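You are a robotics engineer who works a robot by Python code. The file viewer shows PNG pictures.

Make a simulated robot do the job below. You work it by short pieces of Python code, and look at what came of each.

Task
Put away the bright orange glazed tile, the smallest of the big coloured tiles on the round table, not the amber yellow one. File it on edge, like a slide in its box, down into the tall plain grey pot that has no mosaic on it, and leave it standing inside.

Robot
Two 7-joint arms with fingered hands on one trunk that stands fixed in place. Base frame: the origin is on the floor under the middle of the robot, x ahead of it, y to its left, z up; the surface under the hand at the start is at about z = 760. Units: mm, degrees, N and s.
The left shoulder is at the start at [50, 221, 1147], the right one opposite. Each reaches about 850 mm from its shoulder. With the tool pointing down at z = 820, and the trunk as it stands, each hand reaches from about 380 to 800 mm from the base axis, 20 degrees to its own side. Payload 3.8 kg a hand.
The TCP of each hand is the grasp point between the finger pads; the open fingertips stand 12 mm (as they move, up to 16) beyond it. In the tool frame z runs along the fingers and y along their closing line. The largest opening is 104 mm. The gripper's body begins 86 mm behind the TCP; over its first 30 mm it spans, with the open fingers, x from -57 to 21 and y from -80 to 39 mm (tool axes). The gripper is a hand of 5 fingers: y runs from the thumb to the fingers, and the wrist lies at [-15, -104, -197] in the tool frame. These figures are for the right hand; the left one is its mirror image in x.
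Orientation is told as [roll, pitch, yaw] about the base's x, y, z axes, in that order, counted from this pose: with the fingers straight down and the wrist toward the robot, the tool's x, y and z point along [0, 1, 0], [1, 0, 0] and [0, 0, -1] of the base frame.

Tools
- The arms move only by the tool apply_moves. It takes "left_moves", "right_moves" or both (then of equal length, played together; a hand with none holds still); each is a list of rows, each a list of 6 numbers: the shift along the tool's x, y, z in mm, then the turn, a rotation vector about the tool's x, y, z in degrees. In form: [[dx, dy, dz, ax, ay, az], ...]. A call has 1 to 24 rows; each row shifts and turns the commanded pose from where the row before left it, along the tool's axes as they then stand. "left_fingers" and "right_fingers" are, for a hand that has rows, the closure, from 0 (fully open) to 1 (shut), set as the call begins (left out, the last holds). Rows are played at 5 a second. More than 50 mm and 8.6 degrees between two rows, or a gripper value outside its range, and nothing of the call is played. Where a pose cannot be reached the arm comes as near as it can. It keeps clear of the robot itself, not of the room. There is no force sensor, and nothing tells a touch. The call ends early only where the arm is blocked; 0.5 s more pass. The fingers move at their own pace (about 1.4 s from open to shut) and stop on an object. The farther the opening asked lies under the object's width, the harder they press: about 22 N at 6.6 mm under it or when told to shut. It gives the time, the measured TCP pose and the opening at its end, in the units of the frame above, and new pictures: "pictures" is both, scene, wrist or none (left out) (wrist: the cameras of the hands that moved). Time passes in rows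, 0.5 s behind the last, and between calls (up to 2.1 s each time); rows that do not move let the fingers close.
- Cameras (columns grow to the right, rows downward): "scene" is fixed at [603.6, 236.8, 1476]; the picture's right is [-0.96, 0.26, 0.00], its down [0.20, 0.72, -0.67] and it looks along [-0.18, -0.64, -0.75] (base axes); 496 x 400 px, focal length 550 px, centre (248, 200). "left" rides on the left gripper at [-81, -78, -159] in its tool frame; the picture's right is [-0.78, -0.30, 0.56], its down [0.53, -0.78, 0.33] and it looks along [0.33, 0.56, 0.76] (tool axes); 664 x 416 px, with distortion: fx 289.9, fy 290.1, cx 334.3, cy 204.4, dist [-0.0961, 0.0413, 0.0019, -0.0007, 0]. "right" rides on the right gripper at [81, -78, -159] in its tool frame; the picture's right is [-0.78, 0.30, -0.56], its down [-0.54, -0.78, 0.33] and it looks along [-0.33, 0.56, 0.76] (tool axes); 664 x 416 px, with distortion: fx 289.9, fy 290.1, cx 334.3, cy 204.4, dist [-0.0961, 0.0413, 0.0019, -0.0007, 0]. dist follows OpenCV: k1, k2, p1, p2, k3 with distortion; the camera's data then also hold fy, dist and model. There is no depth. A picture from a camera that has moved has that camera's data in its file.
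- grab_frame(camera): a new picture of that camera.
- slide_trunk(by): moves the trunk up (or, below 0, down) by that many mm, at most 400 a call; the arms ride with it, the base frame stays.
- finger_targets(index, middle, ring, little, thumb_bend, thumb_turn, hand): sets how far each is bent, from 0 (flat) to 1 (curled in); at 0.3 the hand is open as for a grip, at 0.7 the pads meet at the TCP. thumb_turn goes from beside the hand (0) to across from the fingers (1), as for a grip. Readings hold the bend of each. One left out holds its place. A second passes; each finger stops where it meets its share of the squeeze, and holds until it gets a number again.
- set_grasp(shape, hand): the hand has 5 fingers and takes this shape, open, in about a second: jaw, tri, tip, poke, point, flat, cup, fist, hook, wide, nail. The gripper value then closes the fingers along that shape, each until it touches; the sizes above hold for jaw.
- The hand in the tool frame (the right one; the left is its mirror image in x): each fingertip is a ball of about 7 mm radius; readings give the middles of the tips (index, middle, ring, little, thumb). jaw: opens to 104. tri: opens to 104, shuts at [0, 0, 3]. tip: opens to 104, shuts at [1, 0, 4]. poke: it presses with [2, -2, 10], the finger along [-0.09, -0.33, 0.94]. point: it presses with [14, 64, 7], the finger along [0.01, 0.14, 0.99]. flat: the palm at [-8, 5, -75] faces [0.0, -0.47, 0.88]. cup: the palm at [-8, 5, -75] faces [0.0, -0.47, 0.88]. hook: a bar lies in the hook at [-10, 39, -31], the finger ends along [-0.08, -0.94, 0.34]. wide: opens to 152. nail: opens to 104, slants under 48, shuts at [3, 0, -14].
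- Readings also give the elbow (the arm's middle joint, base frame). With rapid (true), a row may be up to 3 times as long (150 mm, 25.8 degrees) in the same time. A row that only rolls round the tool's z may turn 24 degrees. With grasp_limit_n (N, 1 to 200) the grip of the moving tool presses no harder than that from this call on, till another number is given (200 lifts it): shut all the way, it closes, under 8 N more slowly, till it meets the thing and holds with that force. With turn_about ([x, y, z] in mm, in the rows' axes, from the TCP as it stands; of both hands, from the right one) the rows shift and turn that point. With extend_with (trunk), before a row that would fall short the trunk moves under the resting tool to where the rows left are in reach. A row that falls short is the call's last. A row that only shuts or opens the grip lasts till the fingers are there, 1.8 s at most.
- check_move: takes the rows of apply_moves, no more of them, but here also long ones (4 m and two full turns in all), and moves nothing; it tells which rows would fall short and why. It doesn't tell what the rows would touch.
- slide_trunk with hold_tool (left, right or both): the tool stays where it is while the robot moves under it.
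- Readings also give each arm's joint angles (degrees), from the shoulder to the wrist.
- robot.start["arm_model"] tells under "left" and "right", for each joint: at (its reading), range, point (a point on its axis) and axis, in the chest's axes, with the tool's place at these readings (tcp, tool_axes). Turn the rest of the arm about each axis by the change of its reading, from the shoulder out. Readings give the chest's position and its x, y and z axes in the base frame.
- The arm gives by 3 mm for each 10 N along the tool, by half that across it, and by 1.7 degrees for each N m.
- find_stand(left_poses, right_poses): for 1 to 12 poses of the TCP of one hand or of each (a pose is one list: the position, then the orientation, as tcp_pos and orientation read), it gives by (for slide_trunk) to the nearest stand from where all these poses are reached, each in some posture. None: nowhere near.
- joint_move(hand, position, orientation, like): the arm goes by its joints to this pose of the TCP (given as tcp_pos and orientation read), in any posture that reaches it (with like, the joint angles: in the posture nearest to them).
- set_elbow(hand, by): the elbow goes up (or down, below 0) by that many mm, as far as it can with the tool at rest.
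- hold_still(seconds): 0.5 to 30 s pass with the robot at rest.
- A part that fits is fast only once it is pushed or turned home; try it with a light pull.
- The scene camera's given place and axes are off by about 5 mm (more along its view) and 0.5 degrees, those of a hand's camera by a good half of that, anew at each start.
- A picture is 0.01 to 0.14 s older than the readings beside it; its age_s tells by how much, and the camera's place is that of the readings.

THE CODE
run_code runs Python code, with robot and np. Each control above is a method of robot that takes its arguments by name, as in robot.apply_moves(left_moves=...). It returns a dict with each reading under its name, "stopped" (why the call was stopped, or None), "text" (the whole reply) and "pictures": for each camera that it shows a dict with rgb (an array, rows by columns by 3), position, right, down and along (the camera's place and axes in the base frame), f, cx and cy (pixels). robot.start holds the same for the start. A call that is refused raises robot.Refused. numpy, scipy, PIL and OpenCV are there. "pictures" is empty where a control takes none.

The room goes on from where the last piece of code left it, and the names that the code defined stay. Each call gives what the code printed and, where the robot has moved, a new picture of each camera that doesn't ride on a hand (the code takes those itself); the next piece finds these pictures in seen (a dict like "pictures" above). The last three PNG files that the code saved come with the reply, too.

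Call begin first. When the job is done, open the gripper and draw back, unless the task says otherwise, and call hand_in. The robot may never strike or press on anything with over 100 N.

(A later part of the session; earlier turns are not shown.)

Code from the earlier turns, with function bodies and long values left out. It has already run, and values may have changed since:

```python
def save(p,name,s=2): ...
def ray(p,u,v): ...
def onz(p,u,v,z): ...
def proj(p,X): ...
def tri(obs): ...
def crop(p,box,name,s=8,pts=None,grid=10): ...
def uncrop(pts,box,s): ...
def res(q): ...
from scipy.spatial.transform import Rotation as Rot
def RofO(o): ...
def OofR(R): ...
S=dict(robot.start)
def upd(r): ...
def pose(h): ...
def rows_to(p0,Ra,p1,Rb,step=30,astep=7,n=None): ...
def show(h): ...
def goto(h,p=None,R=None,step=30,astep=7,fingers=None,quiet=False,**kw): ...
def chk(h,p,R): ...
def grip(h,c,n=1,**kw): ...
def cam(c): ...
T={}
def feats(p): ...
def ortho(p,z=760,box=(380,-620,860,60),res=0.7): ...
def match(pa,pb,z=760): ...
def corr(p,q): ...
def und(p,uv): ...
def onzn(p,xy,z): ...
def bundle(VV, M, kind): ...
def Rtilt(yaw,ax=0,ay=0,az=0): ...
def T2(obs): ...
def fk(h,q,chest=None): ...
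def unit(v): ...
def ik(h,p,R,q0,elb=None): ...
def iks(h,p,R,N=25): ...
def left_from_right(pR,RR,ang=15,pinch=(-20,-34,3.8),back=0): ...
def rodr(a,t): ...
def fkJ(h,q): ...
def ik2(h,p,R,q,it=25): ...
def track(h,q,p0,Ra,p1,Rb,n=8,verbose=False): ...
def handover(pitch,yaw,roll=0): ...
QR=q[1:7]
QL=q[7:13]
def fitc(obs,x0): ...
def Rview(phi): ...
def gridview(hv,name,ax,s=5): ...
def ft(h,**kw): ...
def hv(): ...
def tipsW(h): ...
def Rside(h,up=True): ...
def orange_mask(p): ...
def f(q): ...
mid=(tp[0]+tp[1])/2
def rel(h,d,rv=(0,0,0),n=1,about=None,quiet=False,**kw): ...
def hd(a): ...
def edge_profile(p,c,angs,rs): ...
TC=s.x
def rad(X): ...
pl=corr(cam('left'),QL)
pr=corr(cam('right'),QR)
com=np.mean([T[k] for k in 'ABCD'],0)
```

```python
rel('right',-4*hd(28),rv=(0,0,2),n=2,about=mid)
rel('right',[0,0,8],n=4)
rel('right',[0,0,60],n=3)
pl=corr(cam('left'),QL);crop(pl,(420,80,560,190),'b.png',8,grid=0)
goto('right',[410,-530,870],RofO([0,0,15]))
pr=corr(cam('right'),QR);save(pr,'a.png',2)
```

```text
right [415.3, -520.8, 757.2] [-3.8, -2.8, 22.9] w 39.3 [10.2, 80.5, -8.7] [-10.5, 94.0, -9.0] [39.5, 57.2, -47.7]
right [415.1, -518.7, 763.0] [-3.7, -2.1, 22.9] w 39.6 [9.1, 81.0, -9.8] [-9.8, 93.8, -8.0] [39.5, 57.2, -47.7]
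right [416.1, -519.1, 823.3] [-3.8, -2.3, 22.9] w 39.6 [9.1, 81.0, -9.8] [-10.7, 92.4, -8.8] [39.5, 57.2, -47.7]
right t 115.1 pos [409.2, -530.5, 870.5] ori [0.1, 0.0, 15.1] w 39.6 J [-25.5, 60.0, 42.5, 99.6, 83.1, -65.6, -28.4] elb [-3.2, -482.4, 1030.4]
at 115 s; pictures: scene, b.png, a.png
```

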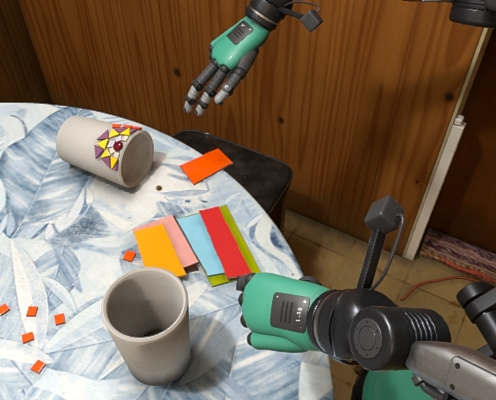

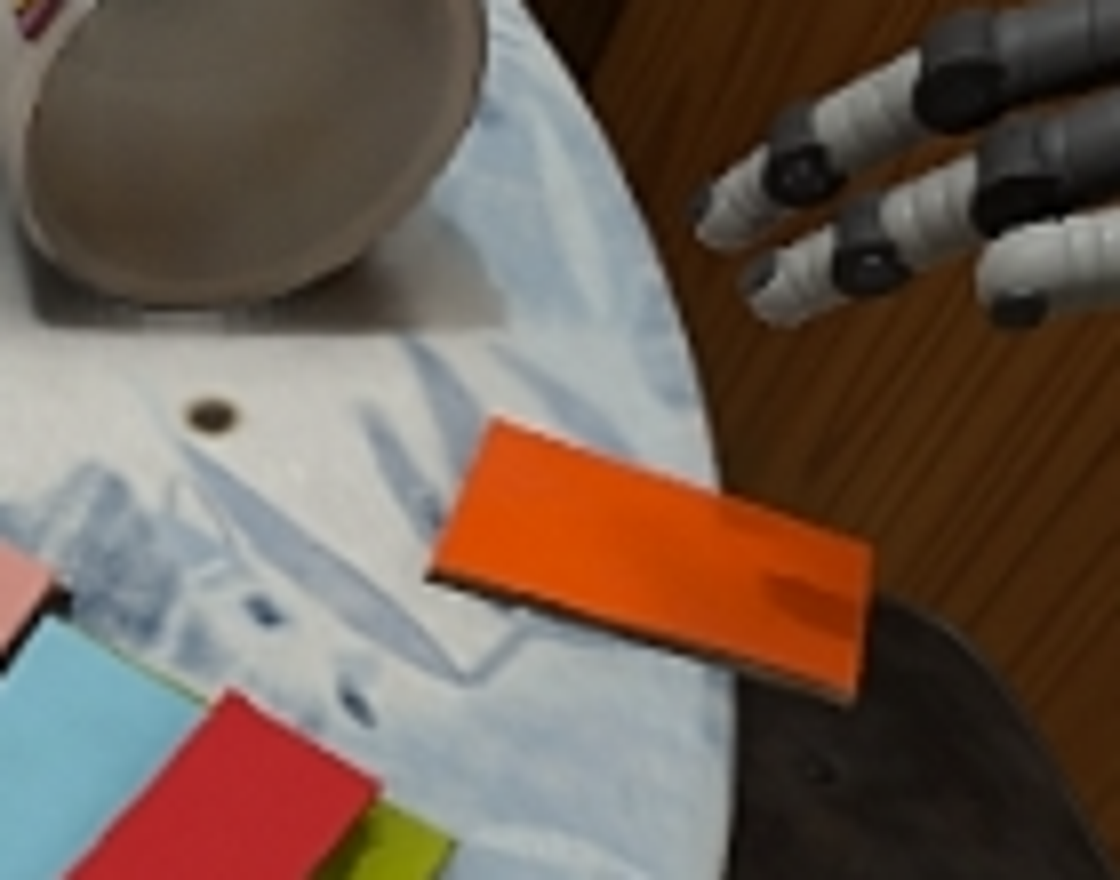

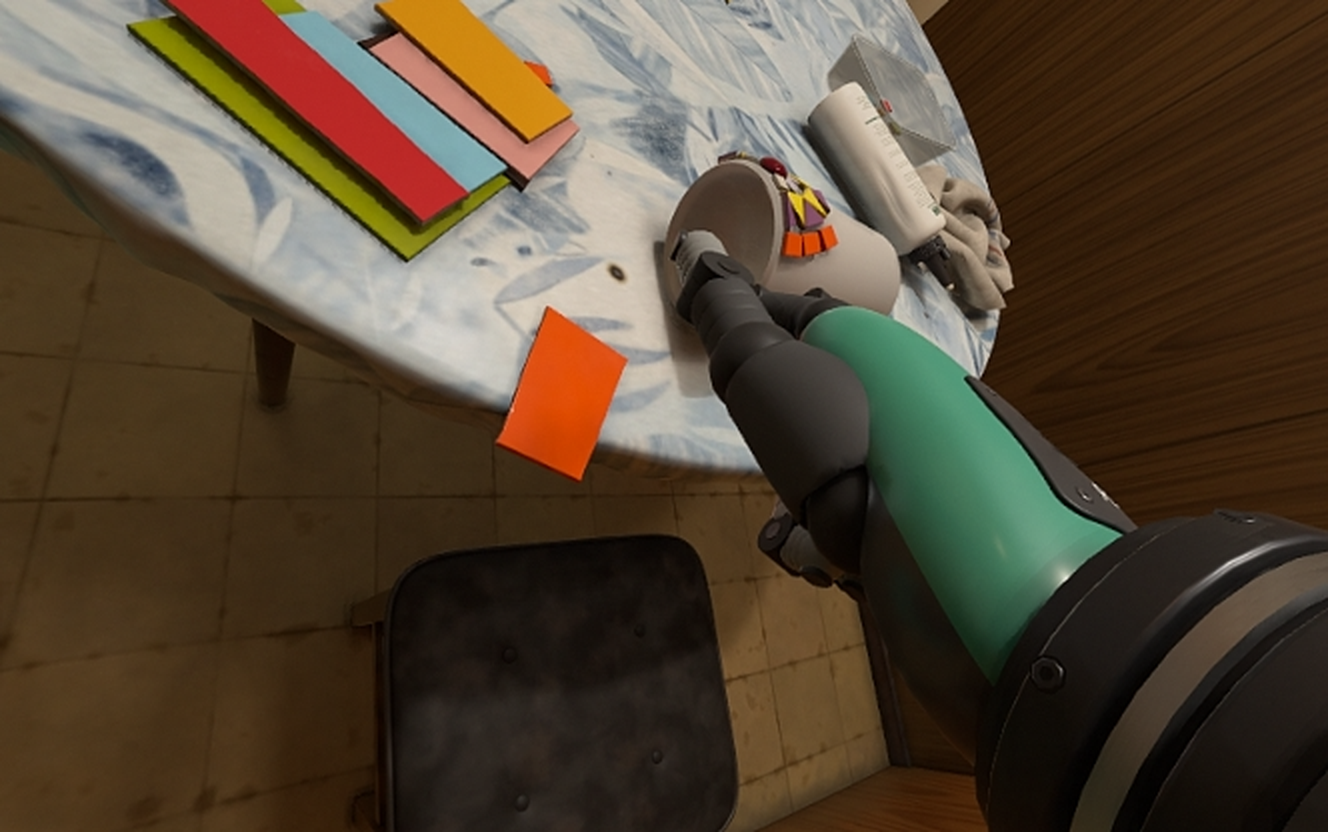

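```python
crop(pr,(235,145,325,250),'a.png',9)
for k,c in zip('ABCD',[(582,478),(497,440),(548,306),(628,359)]):
    X=onz(pr,c[0]/2-.5,c[1]/2-.5,764.5);T[k]=X;print(k,X,rad(X))
for k,c in zip('ABCD',[(876,547),(856,693),(431,567),(496,416)]):
    X=onz(pl,*uncrop([c],(420,80),8)[0],764.5);print(k,X,rad(X))
ab=(T['A']+T['B'])/2;cd=(T['C']+T['D'])/2;axis=unit(cd-ab);H=np.degrees(np.arctan2(axis[1],axis[0]));print(ab,H)
upd(robot.set_grasp(shape='tip',hand='right'));upd(robot.hold_still(seconds=1));grip('right',0.7)
Rs=Rside(H,False);p0,Ra=pose('right');p1=ab-axis*50+[0,0,100]
Rmid=Ra@Rot.from_rotvec(unit([0,1,1])*np.radians(90)).as_matrix();Rmid2=Ra@Rot.from_rotvec(unit([0,1,1])*np.radians(-90)).as_matrix()
for Rm in (Rmid,Rmid2):
    print('x of mid',Rm[:,0]*10)
    qq,m=track('right',np.array(S['right_joint angles']),p0,Ra,(p0+p1)/2+[0,0,30],Rm,4,True);qq,m=track('right',qq,(p0+p1)/2+[0,0,30],Rm,p1,Rs,4,True)
```

```text
A [ 453.3 -524.3  764.5] 26.6
B [ 434.9 -479.6  764.5] 20.8
C [ 514.4 -445.4  764.5] -65.6
D [ 530.8 -498.9  764.5] -52.4
A [ 449.1 -529.   764.5] 32.7
B [ 432.2 -483.2  764.5] 24.9
C [ 513.  -448.4  764.5] -62.9
D [ 529.  -503.5  764.5] -48.4
[ 444.1 -502.   764.5] 20.801458024342967
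right w 31.1 bend [0.57, 0.93, 0.95, 0.96, 0.58, 1.0] tips [[0.1, 23.0, 3.8], [-9.0, -4.3, -46.7], [-24.8, -7.0, -53.9], [-37.4, -8.2, -61.4], [0.3, -23.2, 3.2]]
x of mid [6.8 1.8 7.1]
[-21.  59.  42.  95.  87. -69. -12.] 0.0 45 [   4. -483. 1023.] [ 310. -596. 1067.]
[-20.  58.  43.  92.  90. -72.   5.] 0.0 43 [   4. -479. 1015.] [ 300. -616. 1060.]
[-20.  55.  45.  90.  92. -73.  23.] 0.0 42 [  -3. -472. 1005.] [ 284. -628. 1049.]
[-21.  51.  47.  92.  93. -73.  43.] 0.0 42 [ -14. -462.  993.] [ 265. -631. 1037.]
[-22.  46.  48.  93.  93. -72.  61.] 0.0 43 [ -27. -448.  979.] [ 248. -627. 1014.]
[-24.  41.  49.  96.  93. -70.  80.] 0.0 42 [ -41. -432.  964.] [ 231. -615.  994.]
[-25.  36.  49. 100.  91. -68. 101.] 0.0 41 [ -54. -413.  951.] [ 217. -597.  979.]
[-25.  31.  49. 104.  88. -66. 123.] 0.0 40 [ -65. -393.  940.] [ 208. -576.  969.]
x of mid [-6.8 -1.8 -7.1]
[-25.  57.  44. 107.  77. -67. -45.] 0.0 37 [ -12. -476. 1017.] [ 305. -546. 1075.]
[-26.  52.  45. 113.  71. -67. -64.] 0.0 31 [ -25. -464. 1002.] [ 290. -522. 1075.]
[-27.  46.  47. 118.  67. -65. -86.] 0.0 26 [ -42. -448.  986.] [ 272. -506. 1069.]
[ -29.   41.   48.  122.   67.  -64. -111.] 0.0 22 [ -59. -429.  972.] [ 251. -499. 1059.]
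[ -32.   36.   49.  121.   71.  -58. -141.] 0.0 23 [ -79. -411.  964.] [ 229. -506. 1030.]
[ -42.   39.   50.  118.   84.  -48. -172.] 2.9 0 [-100. -424.  998.] [ 214. -523. 1004.]
at 119 s; pictures: scene, a.png
```

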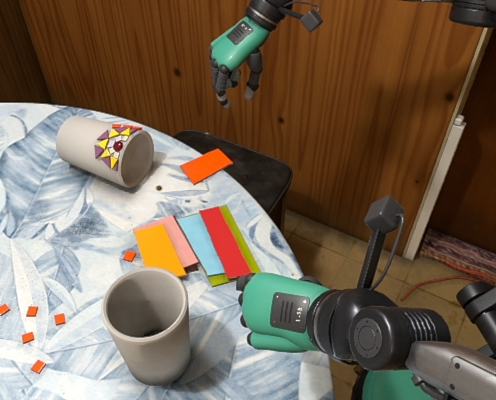

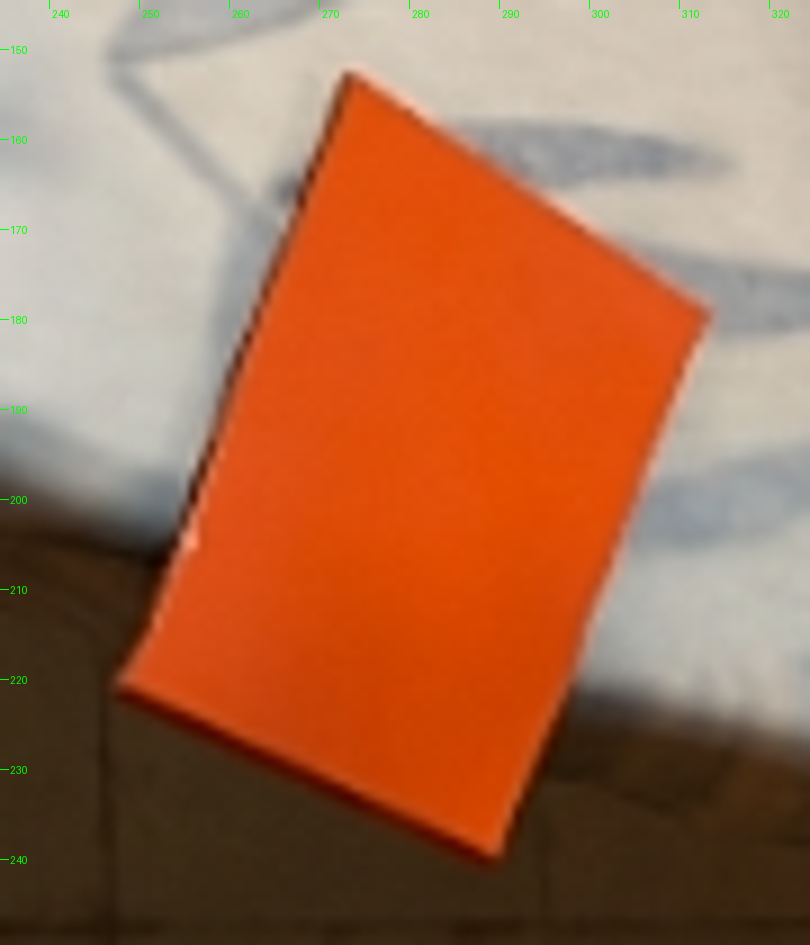

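```python
PV=[pr,pl]
goto('right',(p0+p1)/2+[0,0,30],Rmid,astep=8)
goto('right',p1,Rs,astep=8)
PV.append(corr(cam('right'),QR));save(PV[-1],'a.png',2)
goto('right',ab-axis*40+[0,0,-2],Rs,step=20)
PV.append(corr(cam('right'),QR));save(PV[-1],'b.png',2)
pl=corr(cam('left'),QL);crop(pl,(430,60,610,200),'c.png',6,pts=tipsW('right'),grid=0)
```

```text
right t 121.8 pos [403.7, -525.0, 898.1] ori [54.4, 30.0, -39.8] w 30.9 J [-24.5, 52.7, 47.5, 91.6, 95.4, -70.5, 42.5] elb [-19.2, -467.0, 1002.4]
right t 124.6 pos [397.5, -518.2, 863.9] ori [-152.0, 89.6, 48.4] w 30.9 J [-33.4, 36.9, 47.7, 104.2, 95.3, -57.8, 122.1] elb [-80.4, -414.3, 971.8]
right t 126.2 pos [405.1, -515.2, 762.0] ori [-98.2, 89.9, 102.6] w 30.9 J [-24.7, 34.4, 35.1, 90.1, 95.3, -52.4, 108.7] elb [-50.9, -398.2, 943.0]
at 126 s; pictures: scene, a.png, b.png, c.png
```

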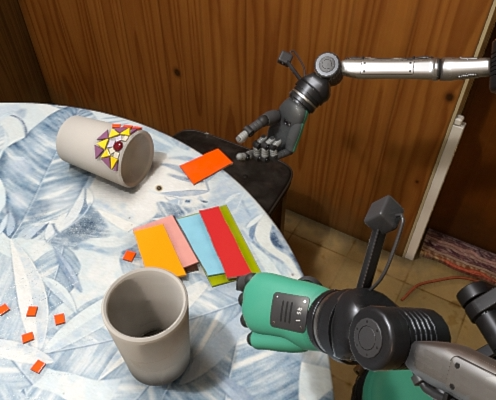

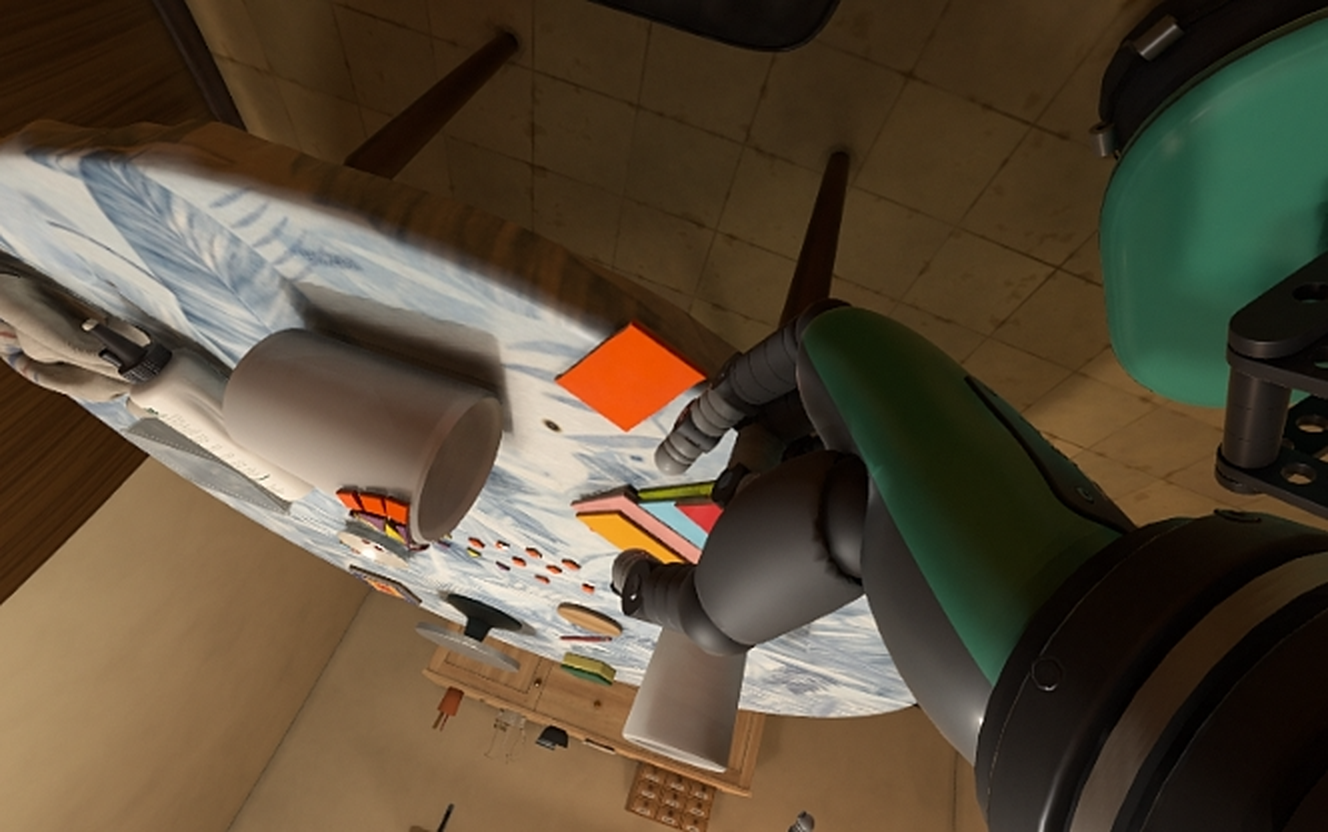

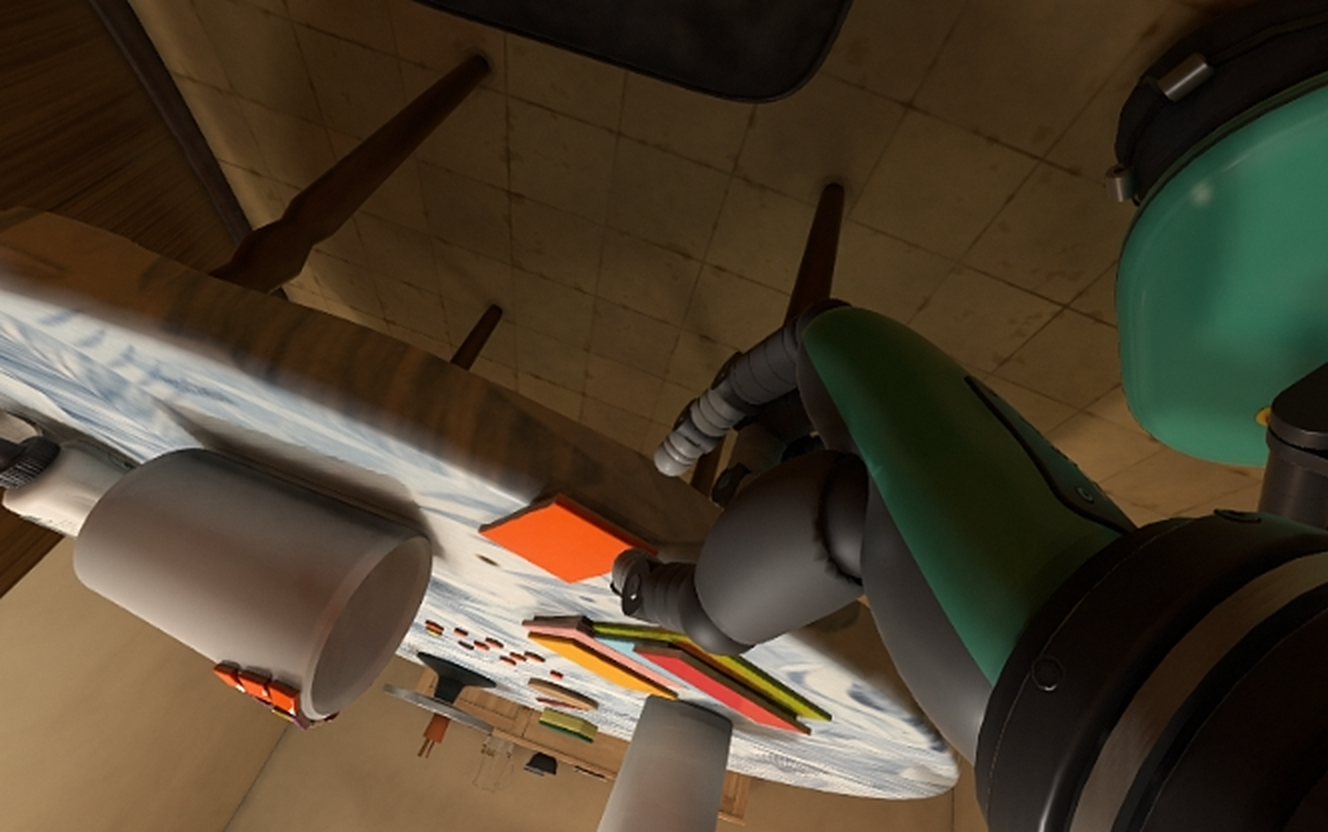

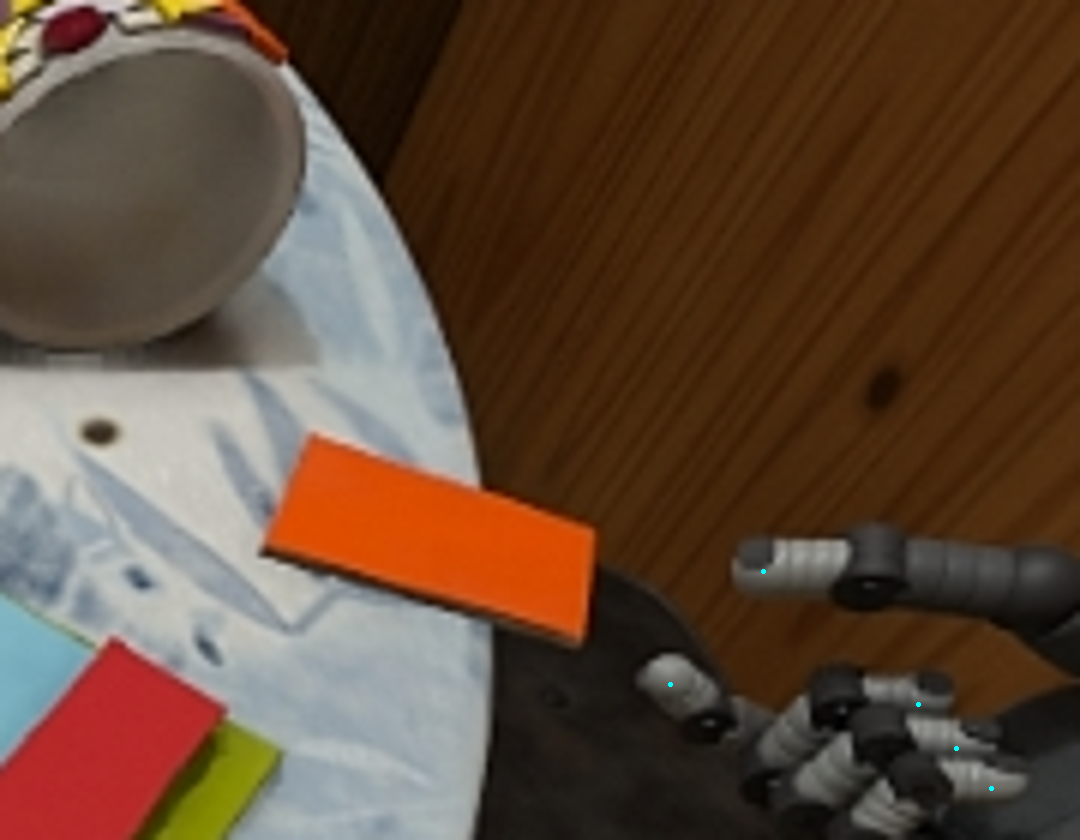

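```python
crop(PV[2],(270,150,365,225),'a.png',10,pts=[T[k] for k in 'ABCD']);crop(PV[3],(230,235,340,300),'b.png',10,pts=[T[k] for k in 'ABCD'])
```

```text
at 126 s; pictures: a.png, b.png
```

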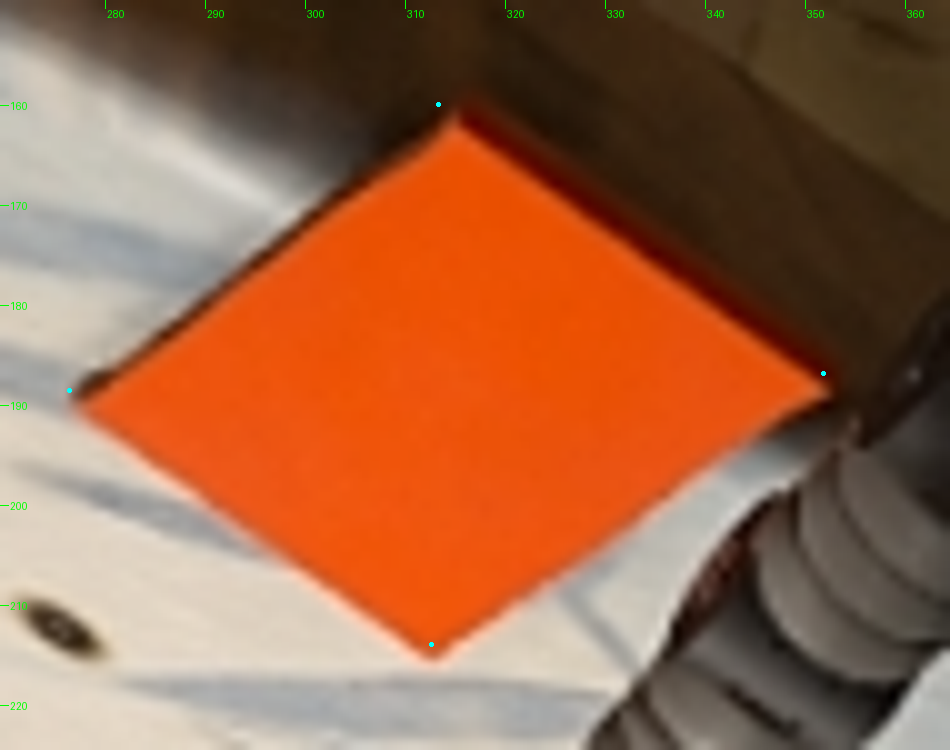

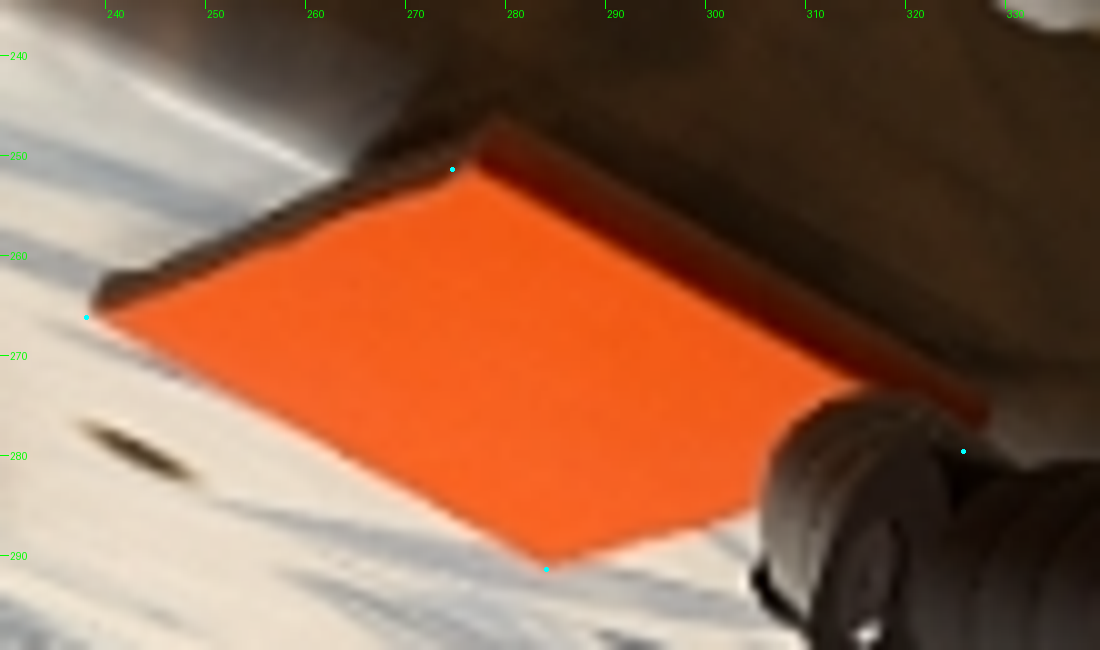

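```python
c0=dict(zip('ABCD',[(499,858),(116,683),(352,70),(713,313)]));c2=dict(zip('ABCD',[(457,121),(832,392),(432,661),(72,408)]));c3=dict(zip('ACD',[(471,164),(548,572),(95,318)]))
for k in 'ABCD':
    o=[(PV[0],*uncrop([c0[k]],(235,145),9)[0]),(PV[2],*uncrop([c2[k]],(270,150),10)[0])]
    if k in c3:o.append((PV[3],*uncrop([c3[k]],(230,235),10)[0]))
    X,e=tri(o);print(k,X,e,rad(X));T[k]=X
ab=(T['A']+T['B'])/2;cd=(T['C']+T['D'])/2
Rs=Rside(18,False)
pp=ab+Rs[:,2]*3.5-Rs[:,0]*3;pp[2]=np.mean([T[k][2] for k in 'ABCD'])-2.2+1.2;print(pp)
grip('right',0.8)
goto('right',pp-Rs[:,2]*18,Rs,step=10)
def intool(h,X):
    p0,R=pose(h);return (np.atleast_2d(X)-p0)@R
print(intool('right',[T[k] for k in 'ABCD']))
pr=corr(cam('right'),QR);crop(pr,(240,200,380,320),'a.png',8,pts=[T[k] for k in 'ABCD'],grid=0)
```

```text
A [ 451.3 -524.   765.1] [0.6, 1.4, 1.1] 28.2
B [ 432.6 -479.9  767.6] [0.2, 0.2] 23.0
C [ 514.2 -445.   765.4] [0.4, 1.1, 0.8] -65.5
D [ 529.8 -498.6  765.5] [0.6, 1.3, 1.1] -51.8
[ 444.3 -498.   764.9]
right w 21.0 bend [0.63, 0.93, 0.95, 0.96, 0.62, 1.0] tips [[-0.4, 15.6, 3.7], [-9.0, -4.3, -46.7], [-24.8, -7.0, -53.9], [-36.3, -6.9, -61.6], [0.2, -16.5, 3.7]]
right t 128.3 pos [427.4, -505.5, 765.7] ori [-96.4, 89.8, 101.8] w 20.5 J [-23.0, 34.9, 31.9, 92.2, 91.1, -48.2, 115.3] elb [-46.2, -401.1, 937.8]
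[[ 25.    0.5  16.9]
 [-22.8  -1.8  12.9]
 [-30.3   0.4 101.3]
 [ 25.4   0.1  99.5]]
at 128 s; pictures: scene, a.png
```

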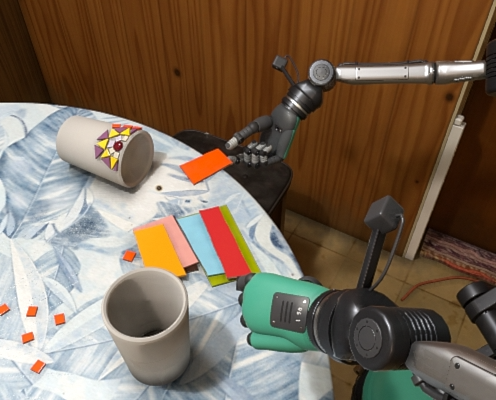

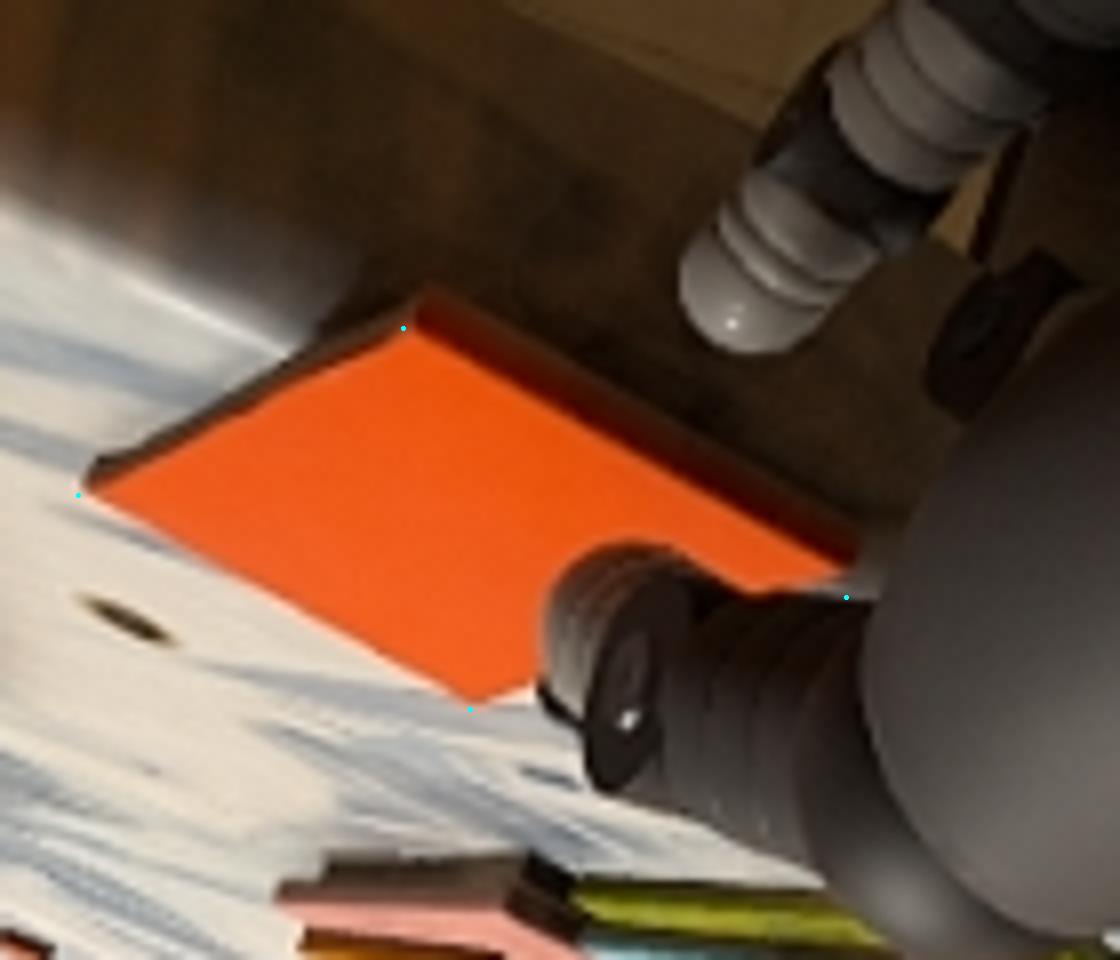

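```python
rel('right',Rs[:,2]*18.5-Rs[:,0]*1.5+[0,0,-2.0],n=4)
print(intool('right',[T[k] for k in 'ABCD']))
pr=corr(cam('right'),QR);crop(pr,(240,200,380,320),'a.png',8,pts=[T[k] for k in 'ABCD'],grid=0)
pl=corr(cam('left'),QL);crop(pl,(460,110,580,200),'b.png',9,pts=tipsW('right'),grid=0)
```

```text
right [444.2, -498.2, 763.9] [-87.7, 89.8, 110.6] w 20.5 [-0.7, 17.3, 4.4] [-9.0, -4.3, -46.7] [0.1, -19.2, 3.4]
[[ 26.7  -1.3  -1.3]
 [-21.1  -3.6  -5.3]
 [-28.5  -1.4  83.1]
 [ 27.2  -1.7  81.2]]
at 129 s; pictures: scene, a.png, b.png
```

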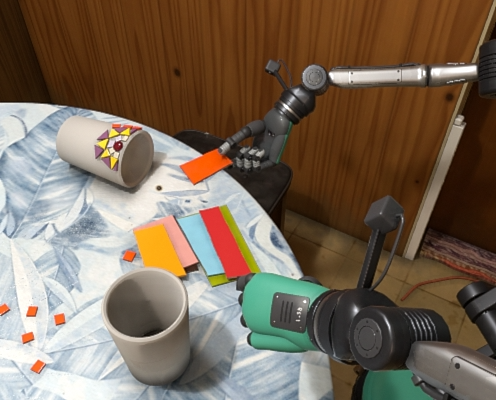

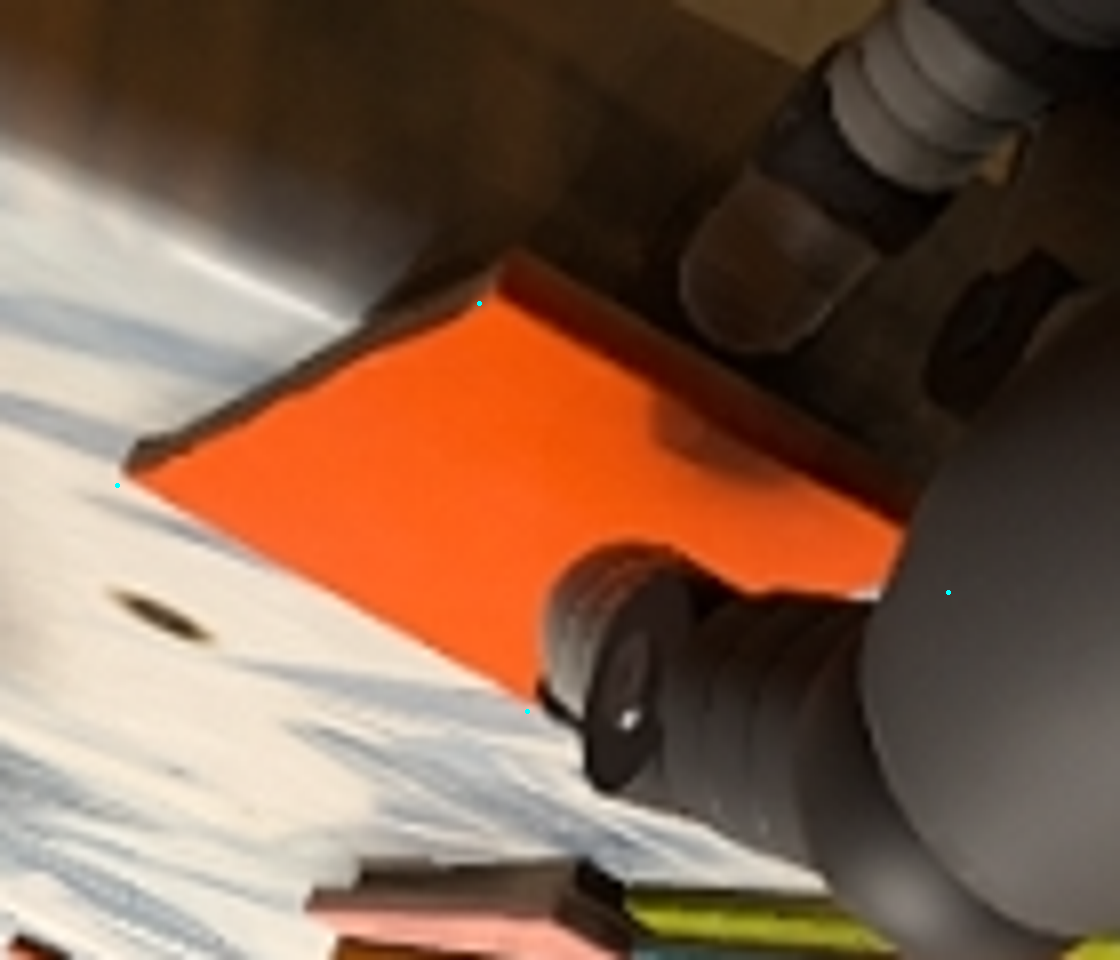

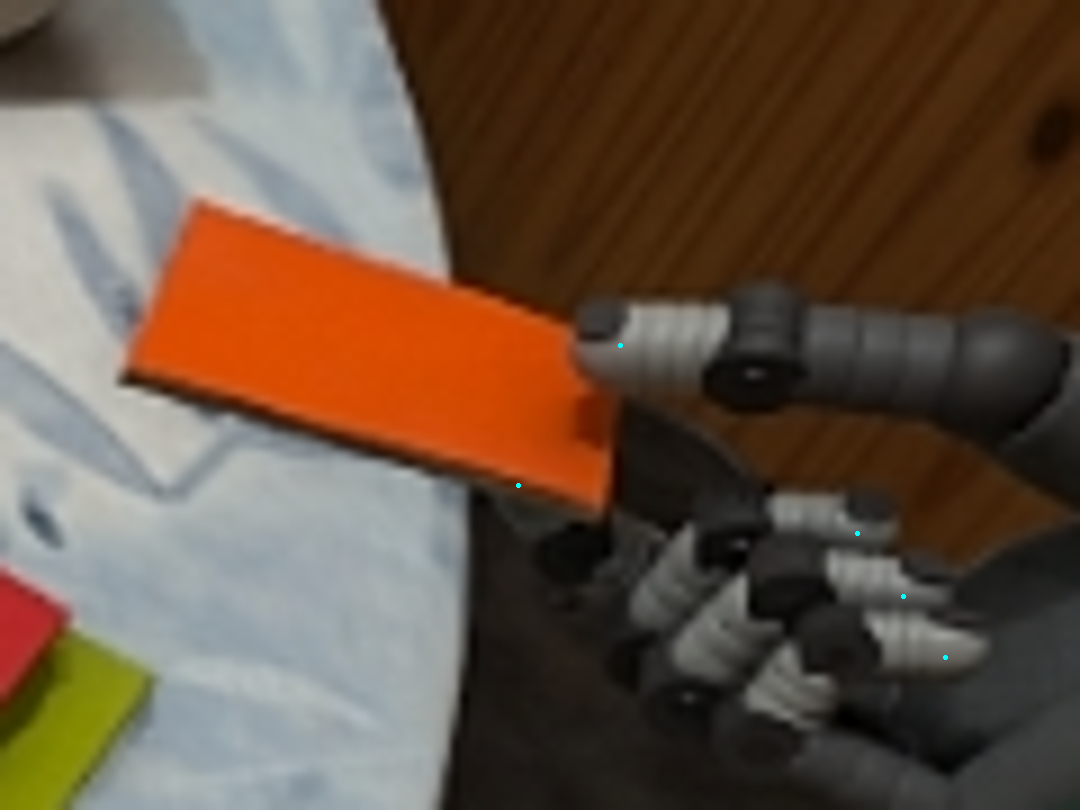

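```python
grip('right',0.9,grasp_limit_n=12)
pr1=corr(cam('right'),QR);crop(pr1,(240,200,380,320),'a.png',8,pts=[T[k] for k in 'ABCD'],grid=0)
grip('right',1.0,grasp_limit_n=12);upd(robot.hold_still(seconds=1));print(S['right_width'],S['right_fingertips'])
pr=corr(cam('right'),QR);crop(pr,(240,200,380,320),'b.png',8,pts=[T[k] for k in 'ABCD'],grid=0)
pl=corr(cam('left'),QL);crop(pl,(460,110,580,200),'c.png',9,pts=tipsW('right'),grid=0)
```

```text
right w 9.5 bend [0.64, 0.93, 0.95, 0.96, 0.66, 1.0] tips [[0.7, 13.3, 4.8], [-9.0, -4.3, -46.7], [-25.3, -6.3, -55.8], [-36.9, -8.1, -62.2], [0.3, -13.3, 3.2]]
right w 0.3 bend [0.69, 0.94, 0.96, 0.97, 0.7, 1.0] tips [[3.2, 5.8, 3.5], [-8.8, -4.0, -49.5], [-24.9, -6.7, -56.8], [-36.4, -8.1, -63.3], [1.0, -9.0, 2.8]]
0.3 [[6.6, 4.8, 4.1], [-9.4, -3.1, -57.6], [-25.8, -5.8, -64.2], [-37.6, -6.1, -69.0], [2.0, -9.4, 2.6]]
at 133 s; pictures: scene, a.png, b.png, c.png
```

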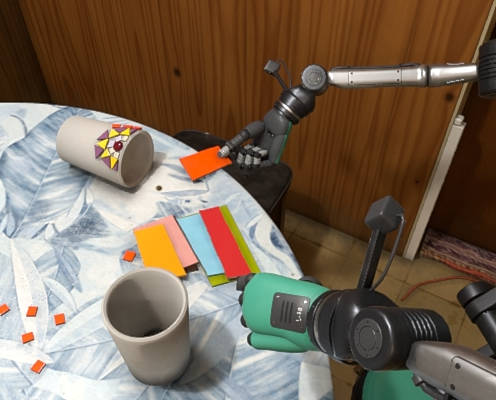

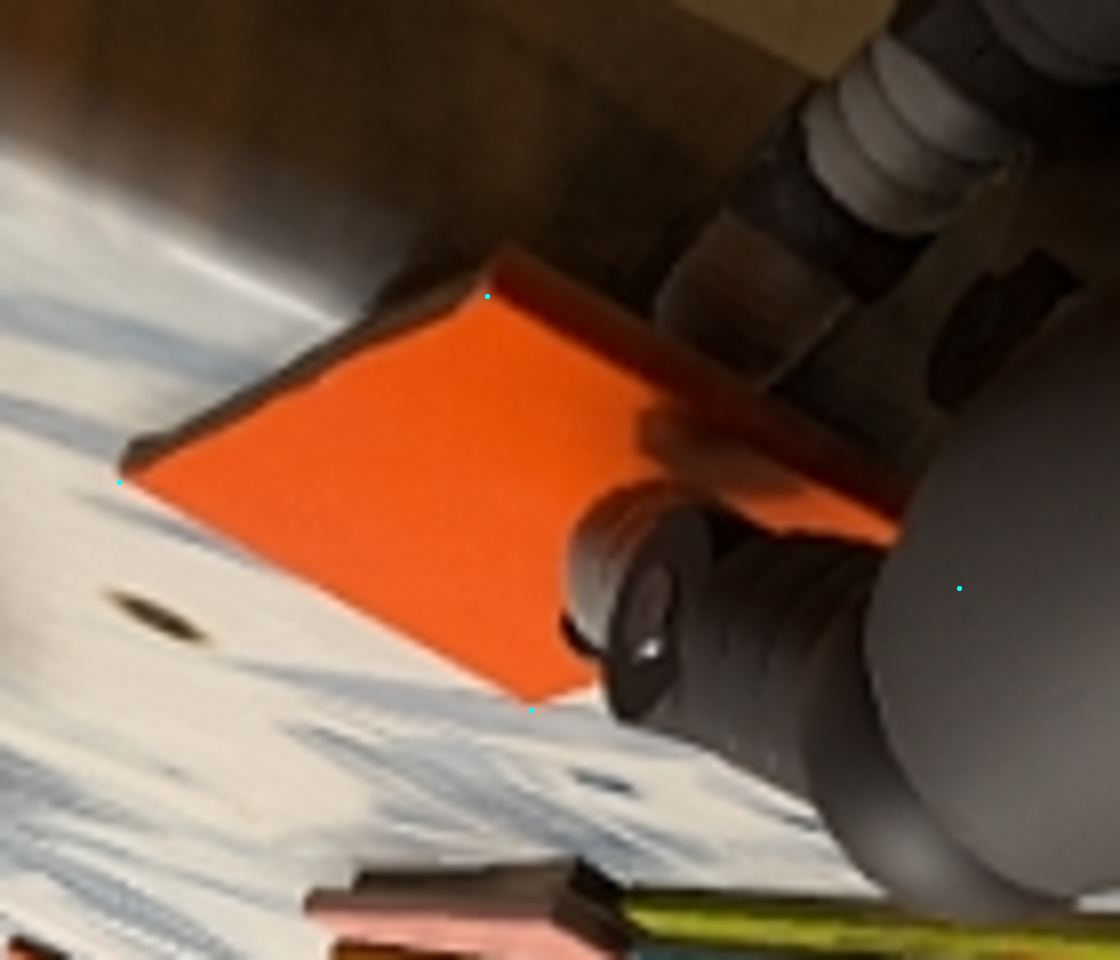

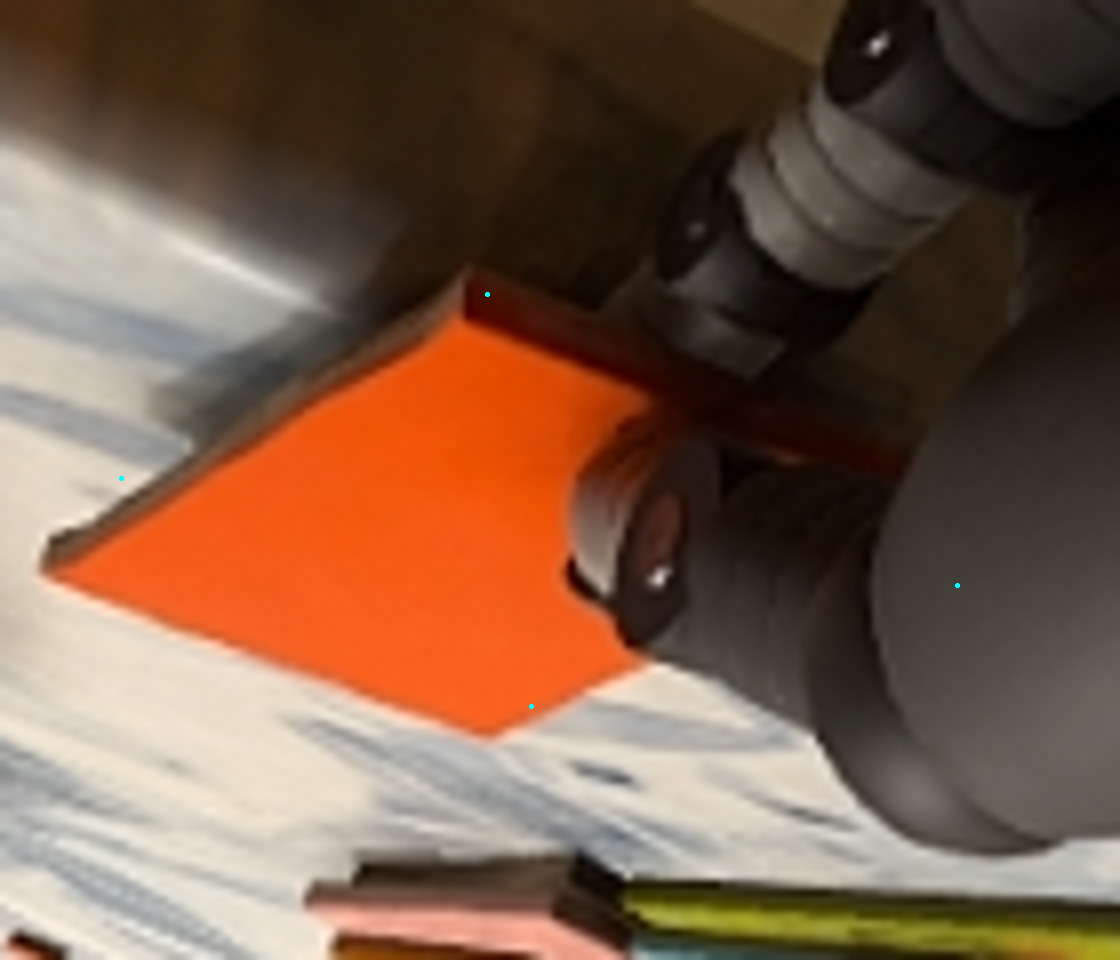

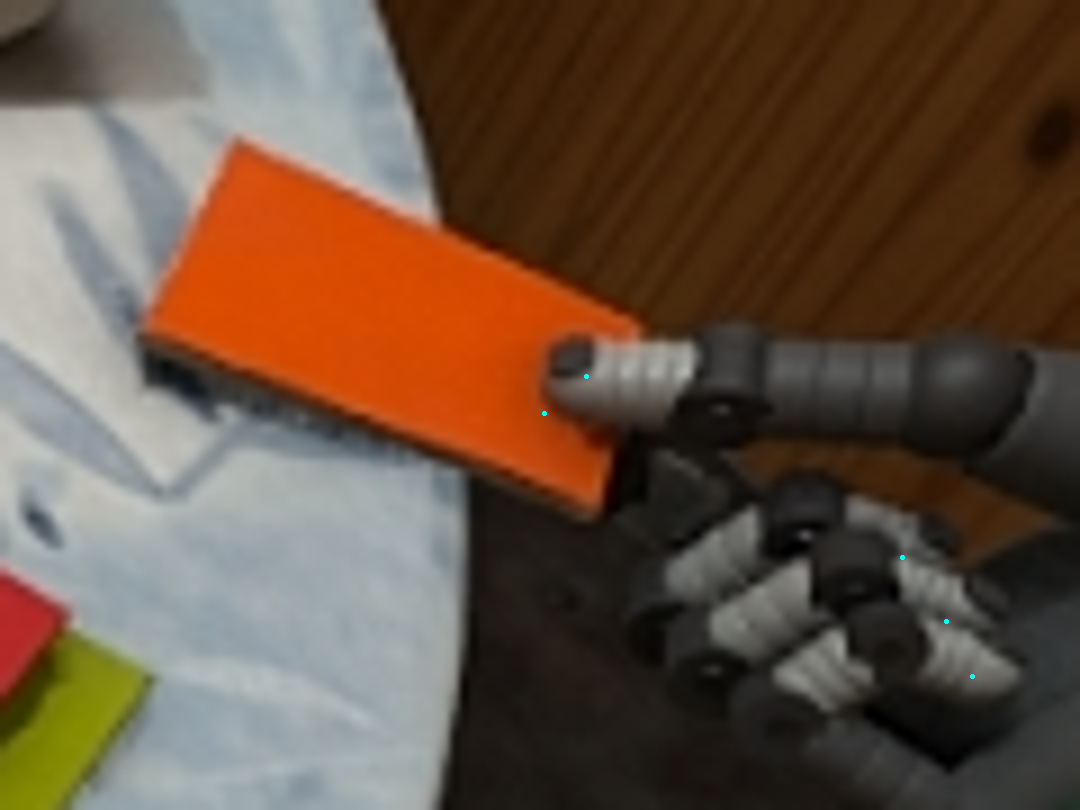

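```python
for i in range(2):
    upd(robot.hold_still(seconds=0.5));print(S['right_width'],S['right_bend'],S['right_fingertips'])
pr2=corr(cam('right'),QR);crop(pr2,(240,200,380,320),'a.png',8,pts=[T[k] for k in 'ABCD'],grid=0)
```

```text
0.3 [0.7, 1.0, 1.0, 1.0, 0.69, 1.0] [[6.6, 4.8, 4.1], [-8.6, -3.3, -58.3], [-24.9, -5.3, -66.0], [-37.3, -4.6, -69.7], [2.0, -9.4, 2.6]]
0.3 [0.69, 1.0, 1.0, 1.0, 0.69, 1.0] [[2.2, 6.0, 5.1], [-8.6, -3.3, -58.3], [-24.9, -4.3, -65.4], [-37.3, -4.6, -69.7], [1.1, -7.2, 2.5]]
at 134 s; pictures: scene, a.png
```

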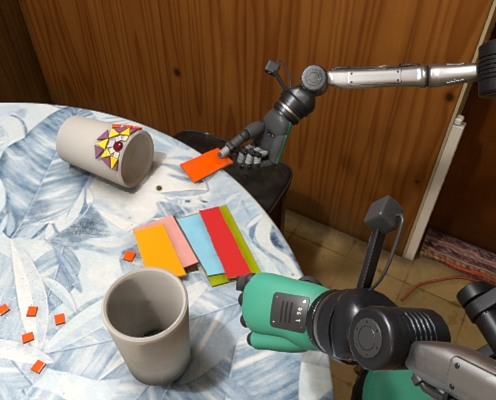

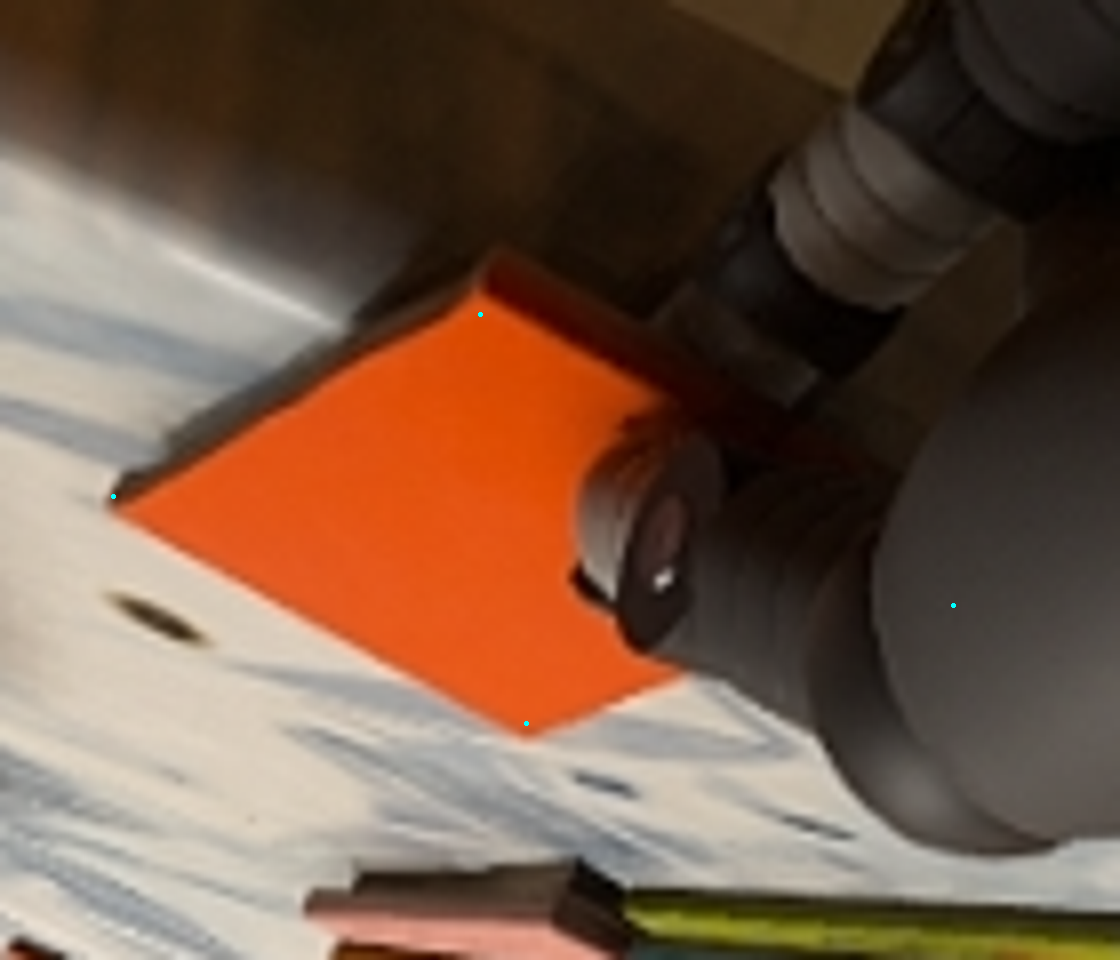

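```python
ft('right',middle=0,ring=0,little=0)
for i in range(4):
    upd(robot.hold_still(seconds=1.2));print(S['right_width'],S['right_bend'],S['right_fingertips'])
pr2=corr(cam('right'),QR);crop(pr2,(220,140,400,320),'a.png',6,pts=[T[k] for k in 'ABCD'],grid=0)
pl=corr(cam('left'),QL);crop(pl,(460,110,600,240),'c.png',7,pts=tipsW('right'),grid=0)
```

```text
{'middle': 0, 'ring': 0, 'little': 0} w 0.3 bend [0.69, 0.92, 0.94, 0.95, 0.7, 1.0] tips [[5.7, 6.1, 4.5], [-9.3, -2.7, -45.6], [-27.0, -6.4, -53.5], [-35.9, -9.2, -59.5], [2.4, -7.8, 2.9]]
0.3 [0.69, 0.88, 0.91, 0.92, 0.7, 1.0] [[5.7, 6.1, 4.5], [-10.4, 1.0, -39.6], [-26.2, -4.5, -49.0], [-36.6, -7.1, -55.8], [4.0, -8.4, 2.2]]
0.3 [0.69, 0.88, 0.91, 0.92, 0.7, 1.0] [[5.7, 6.1, 4.5], [-10.4, 1.0, -39.6], [-26.2, -4.5, -49.0], [-36.6, -7.1, -55.8], [4.0, -8.4, 2.2]]
0.3 [0.69, 0.88, 0.91, 0.92, 0.7, 1.0] [[5.7, 6.1, 4.5], [-10.4, 1.0, -39.6], [-26.2, -4.5, -49.0], [-36.6, -7.1, -55.8], [4.0, -8.4, 2.2]]
0.3 [0.69, 0.88, 0.91, 0.92, 0.7, 1.0] [[5.7, 6.1, 4.5], [-10.4, 1.0, -39.6], [-26.2, -4.5, -49.0], [-36.6, -7.1, -55.8], [4.0, -8.4, 2.2]]
at 140 s; pictures: scene, a.png, c.png
```

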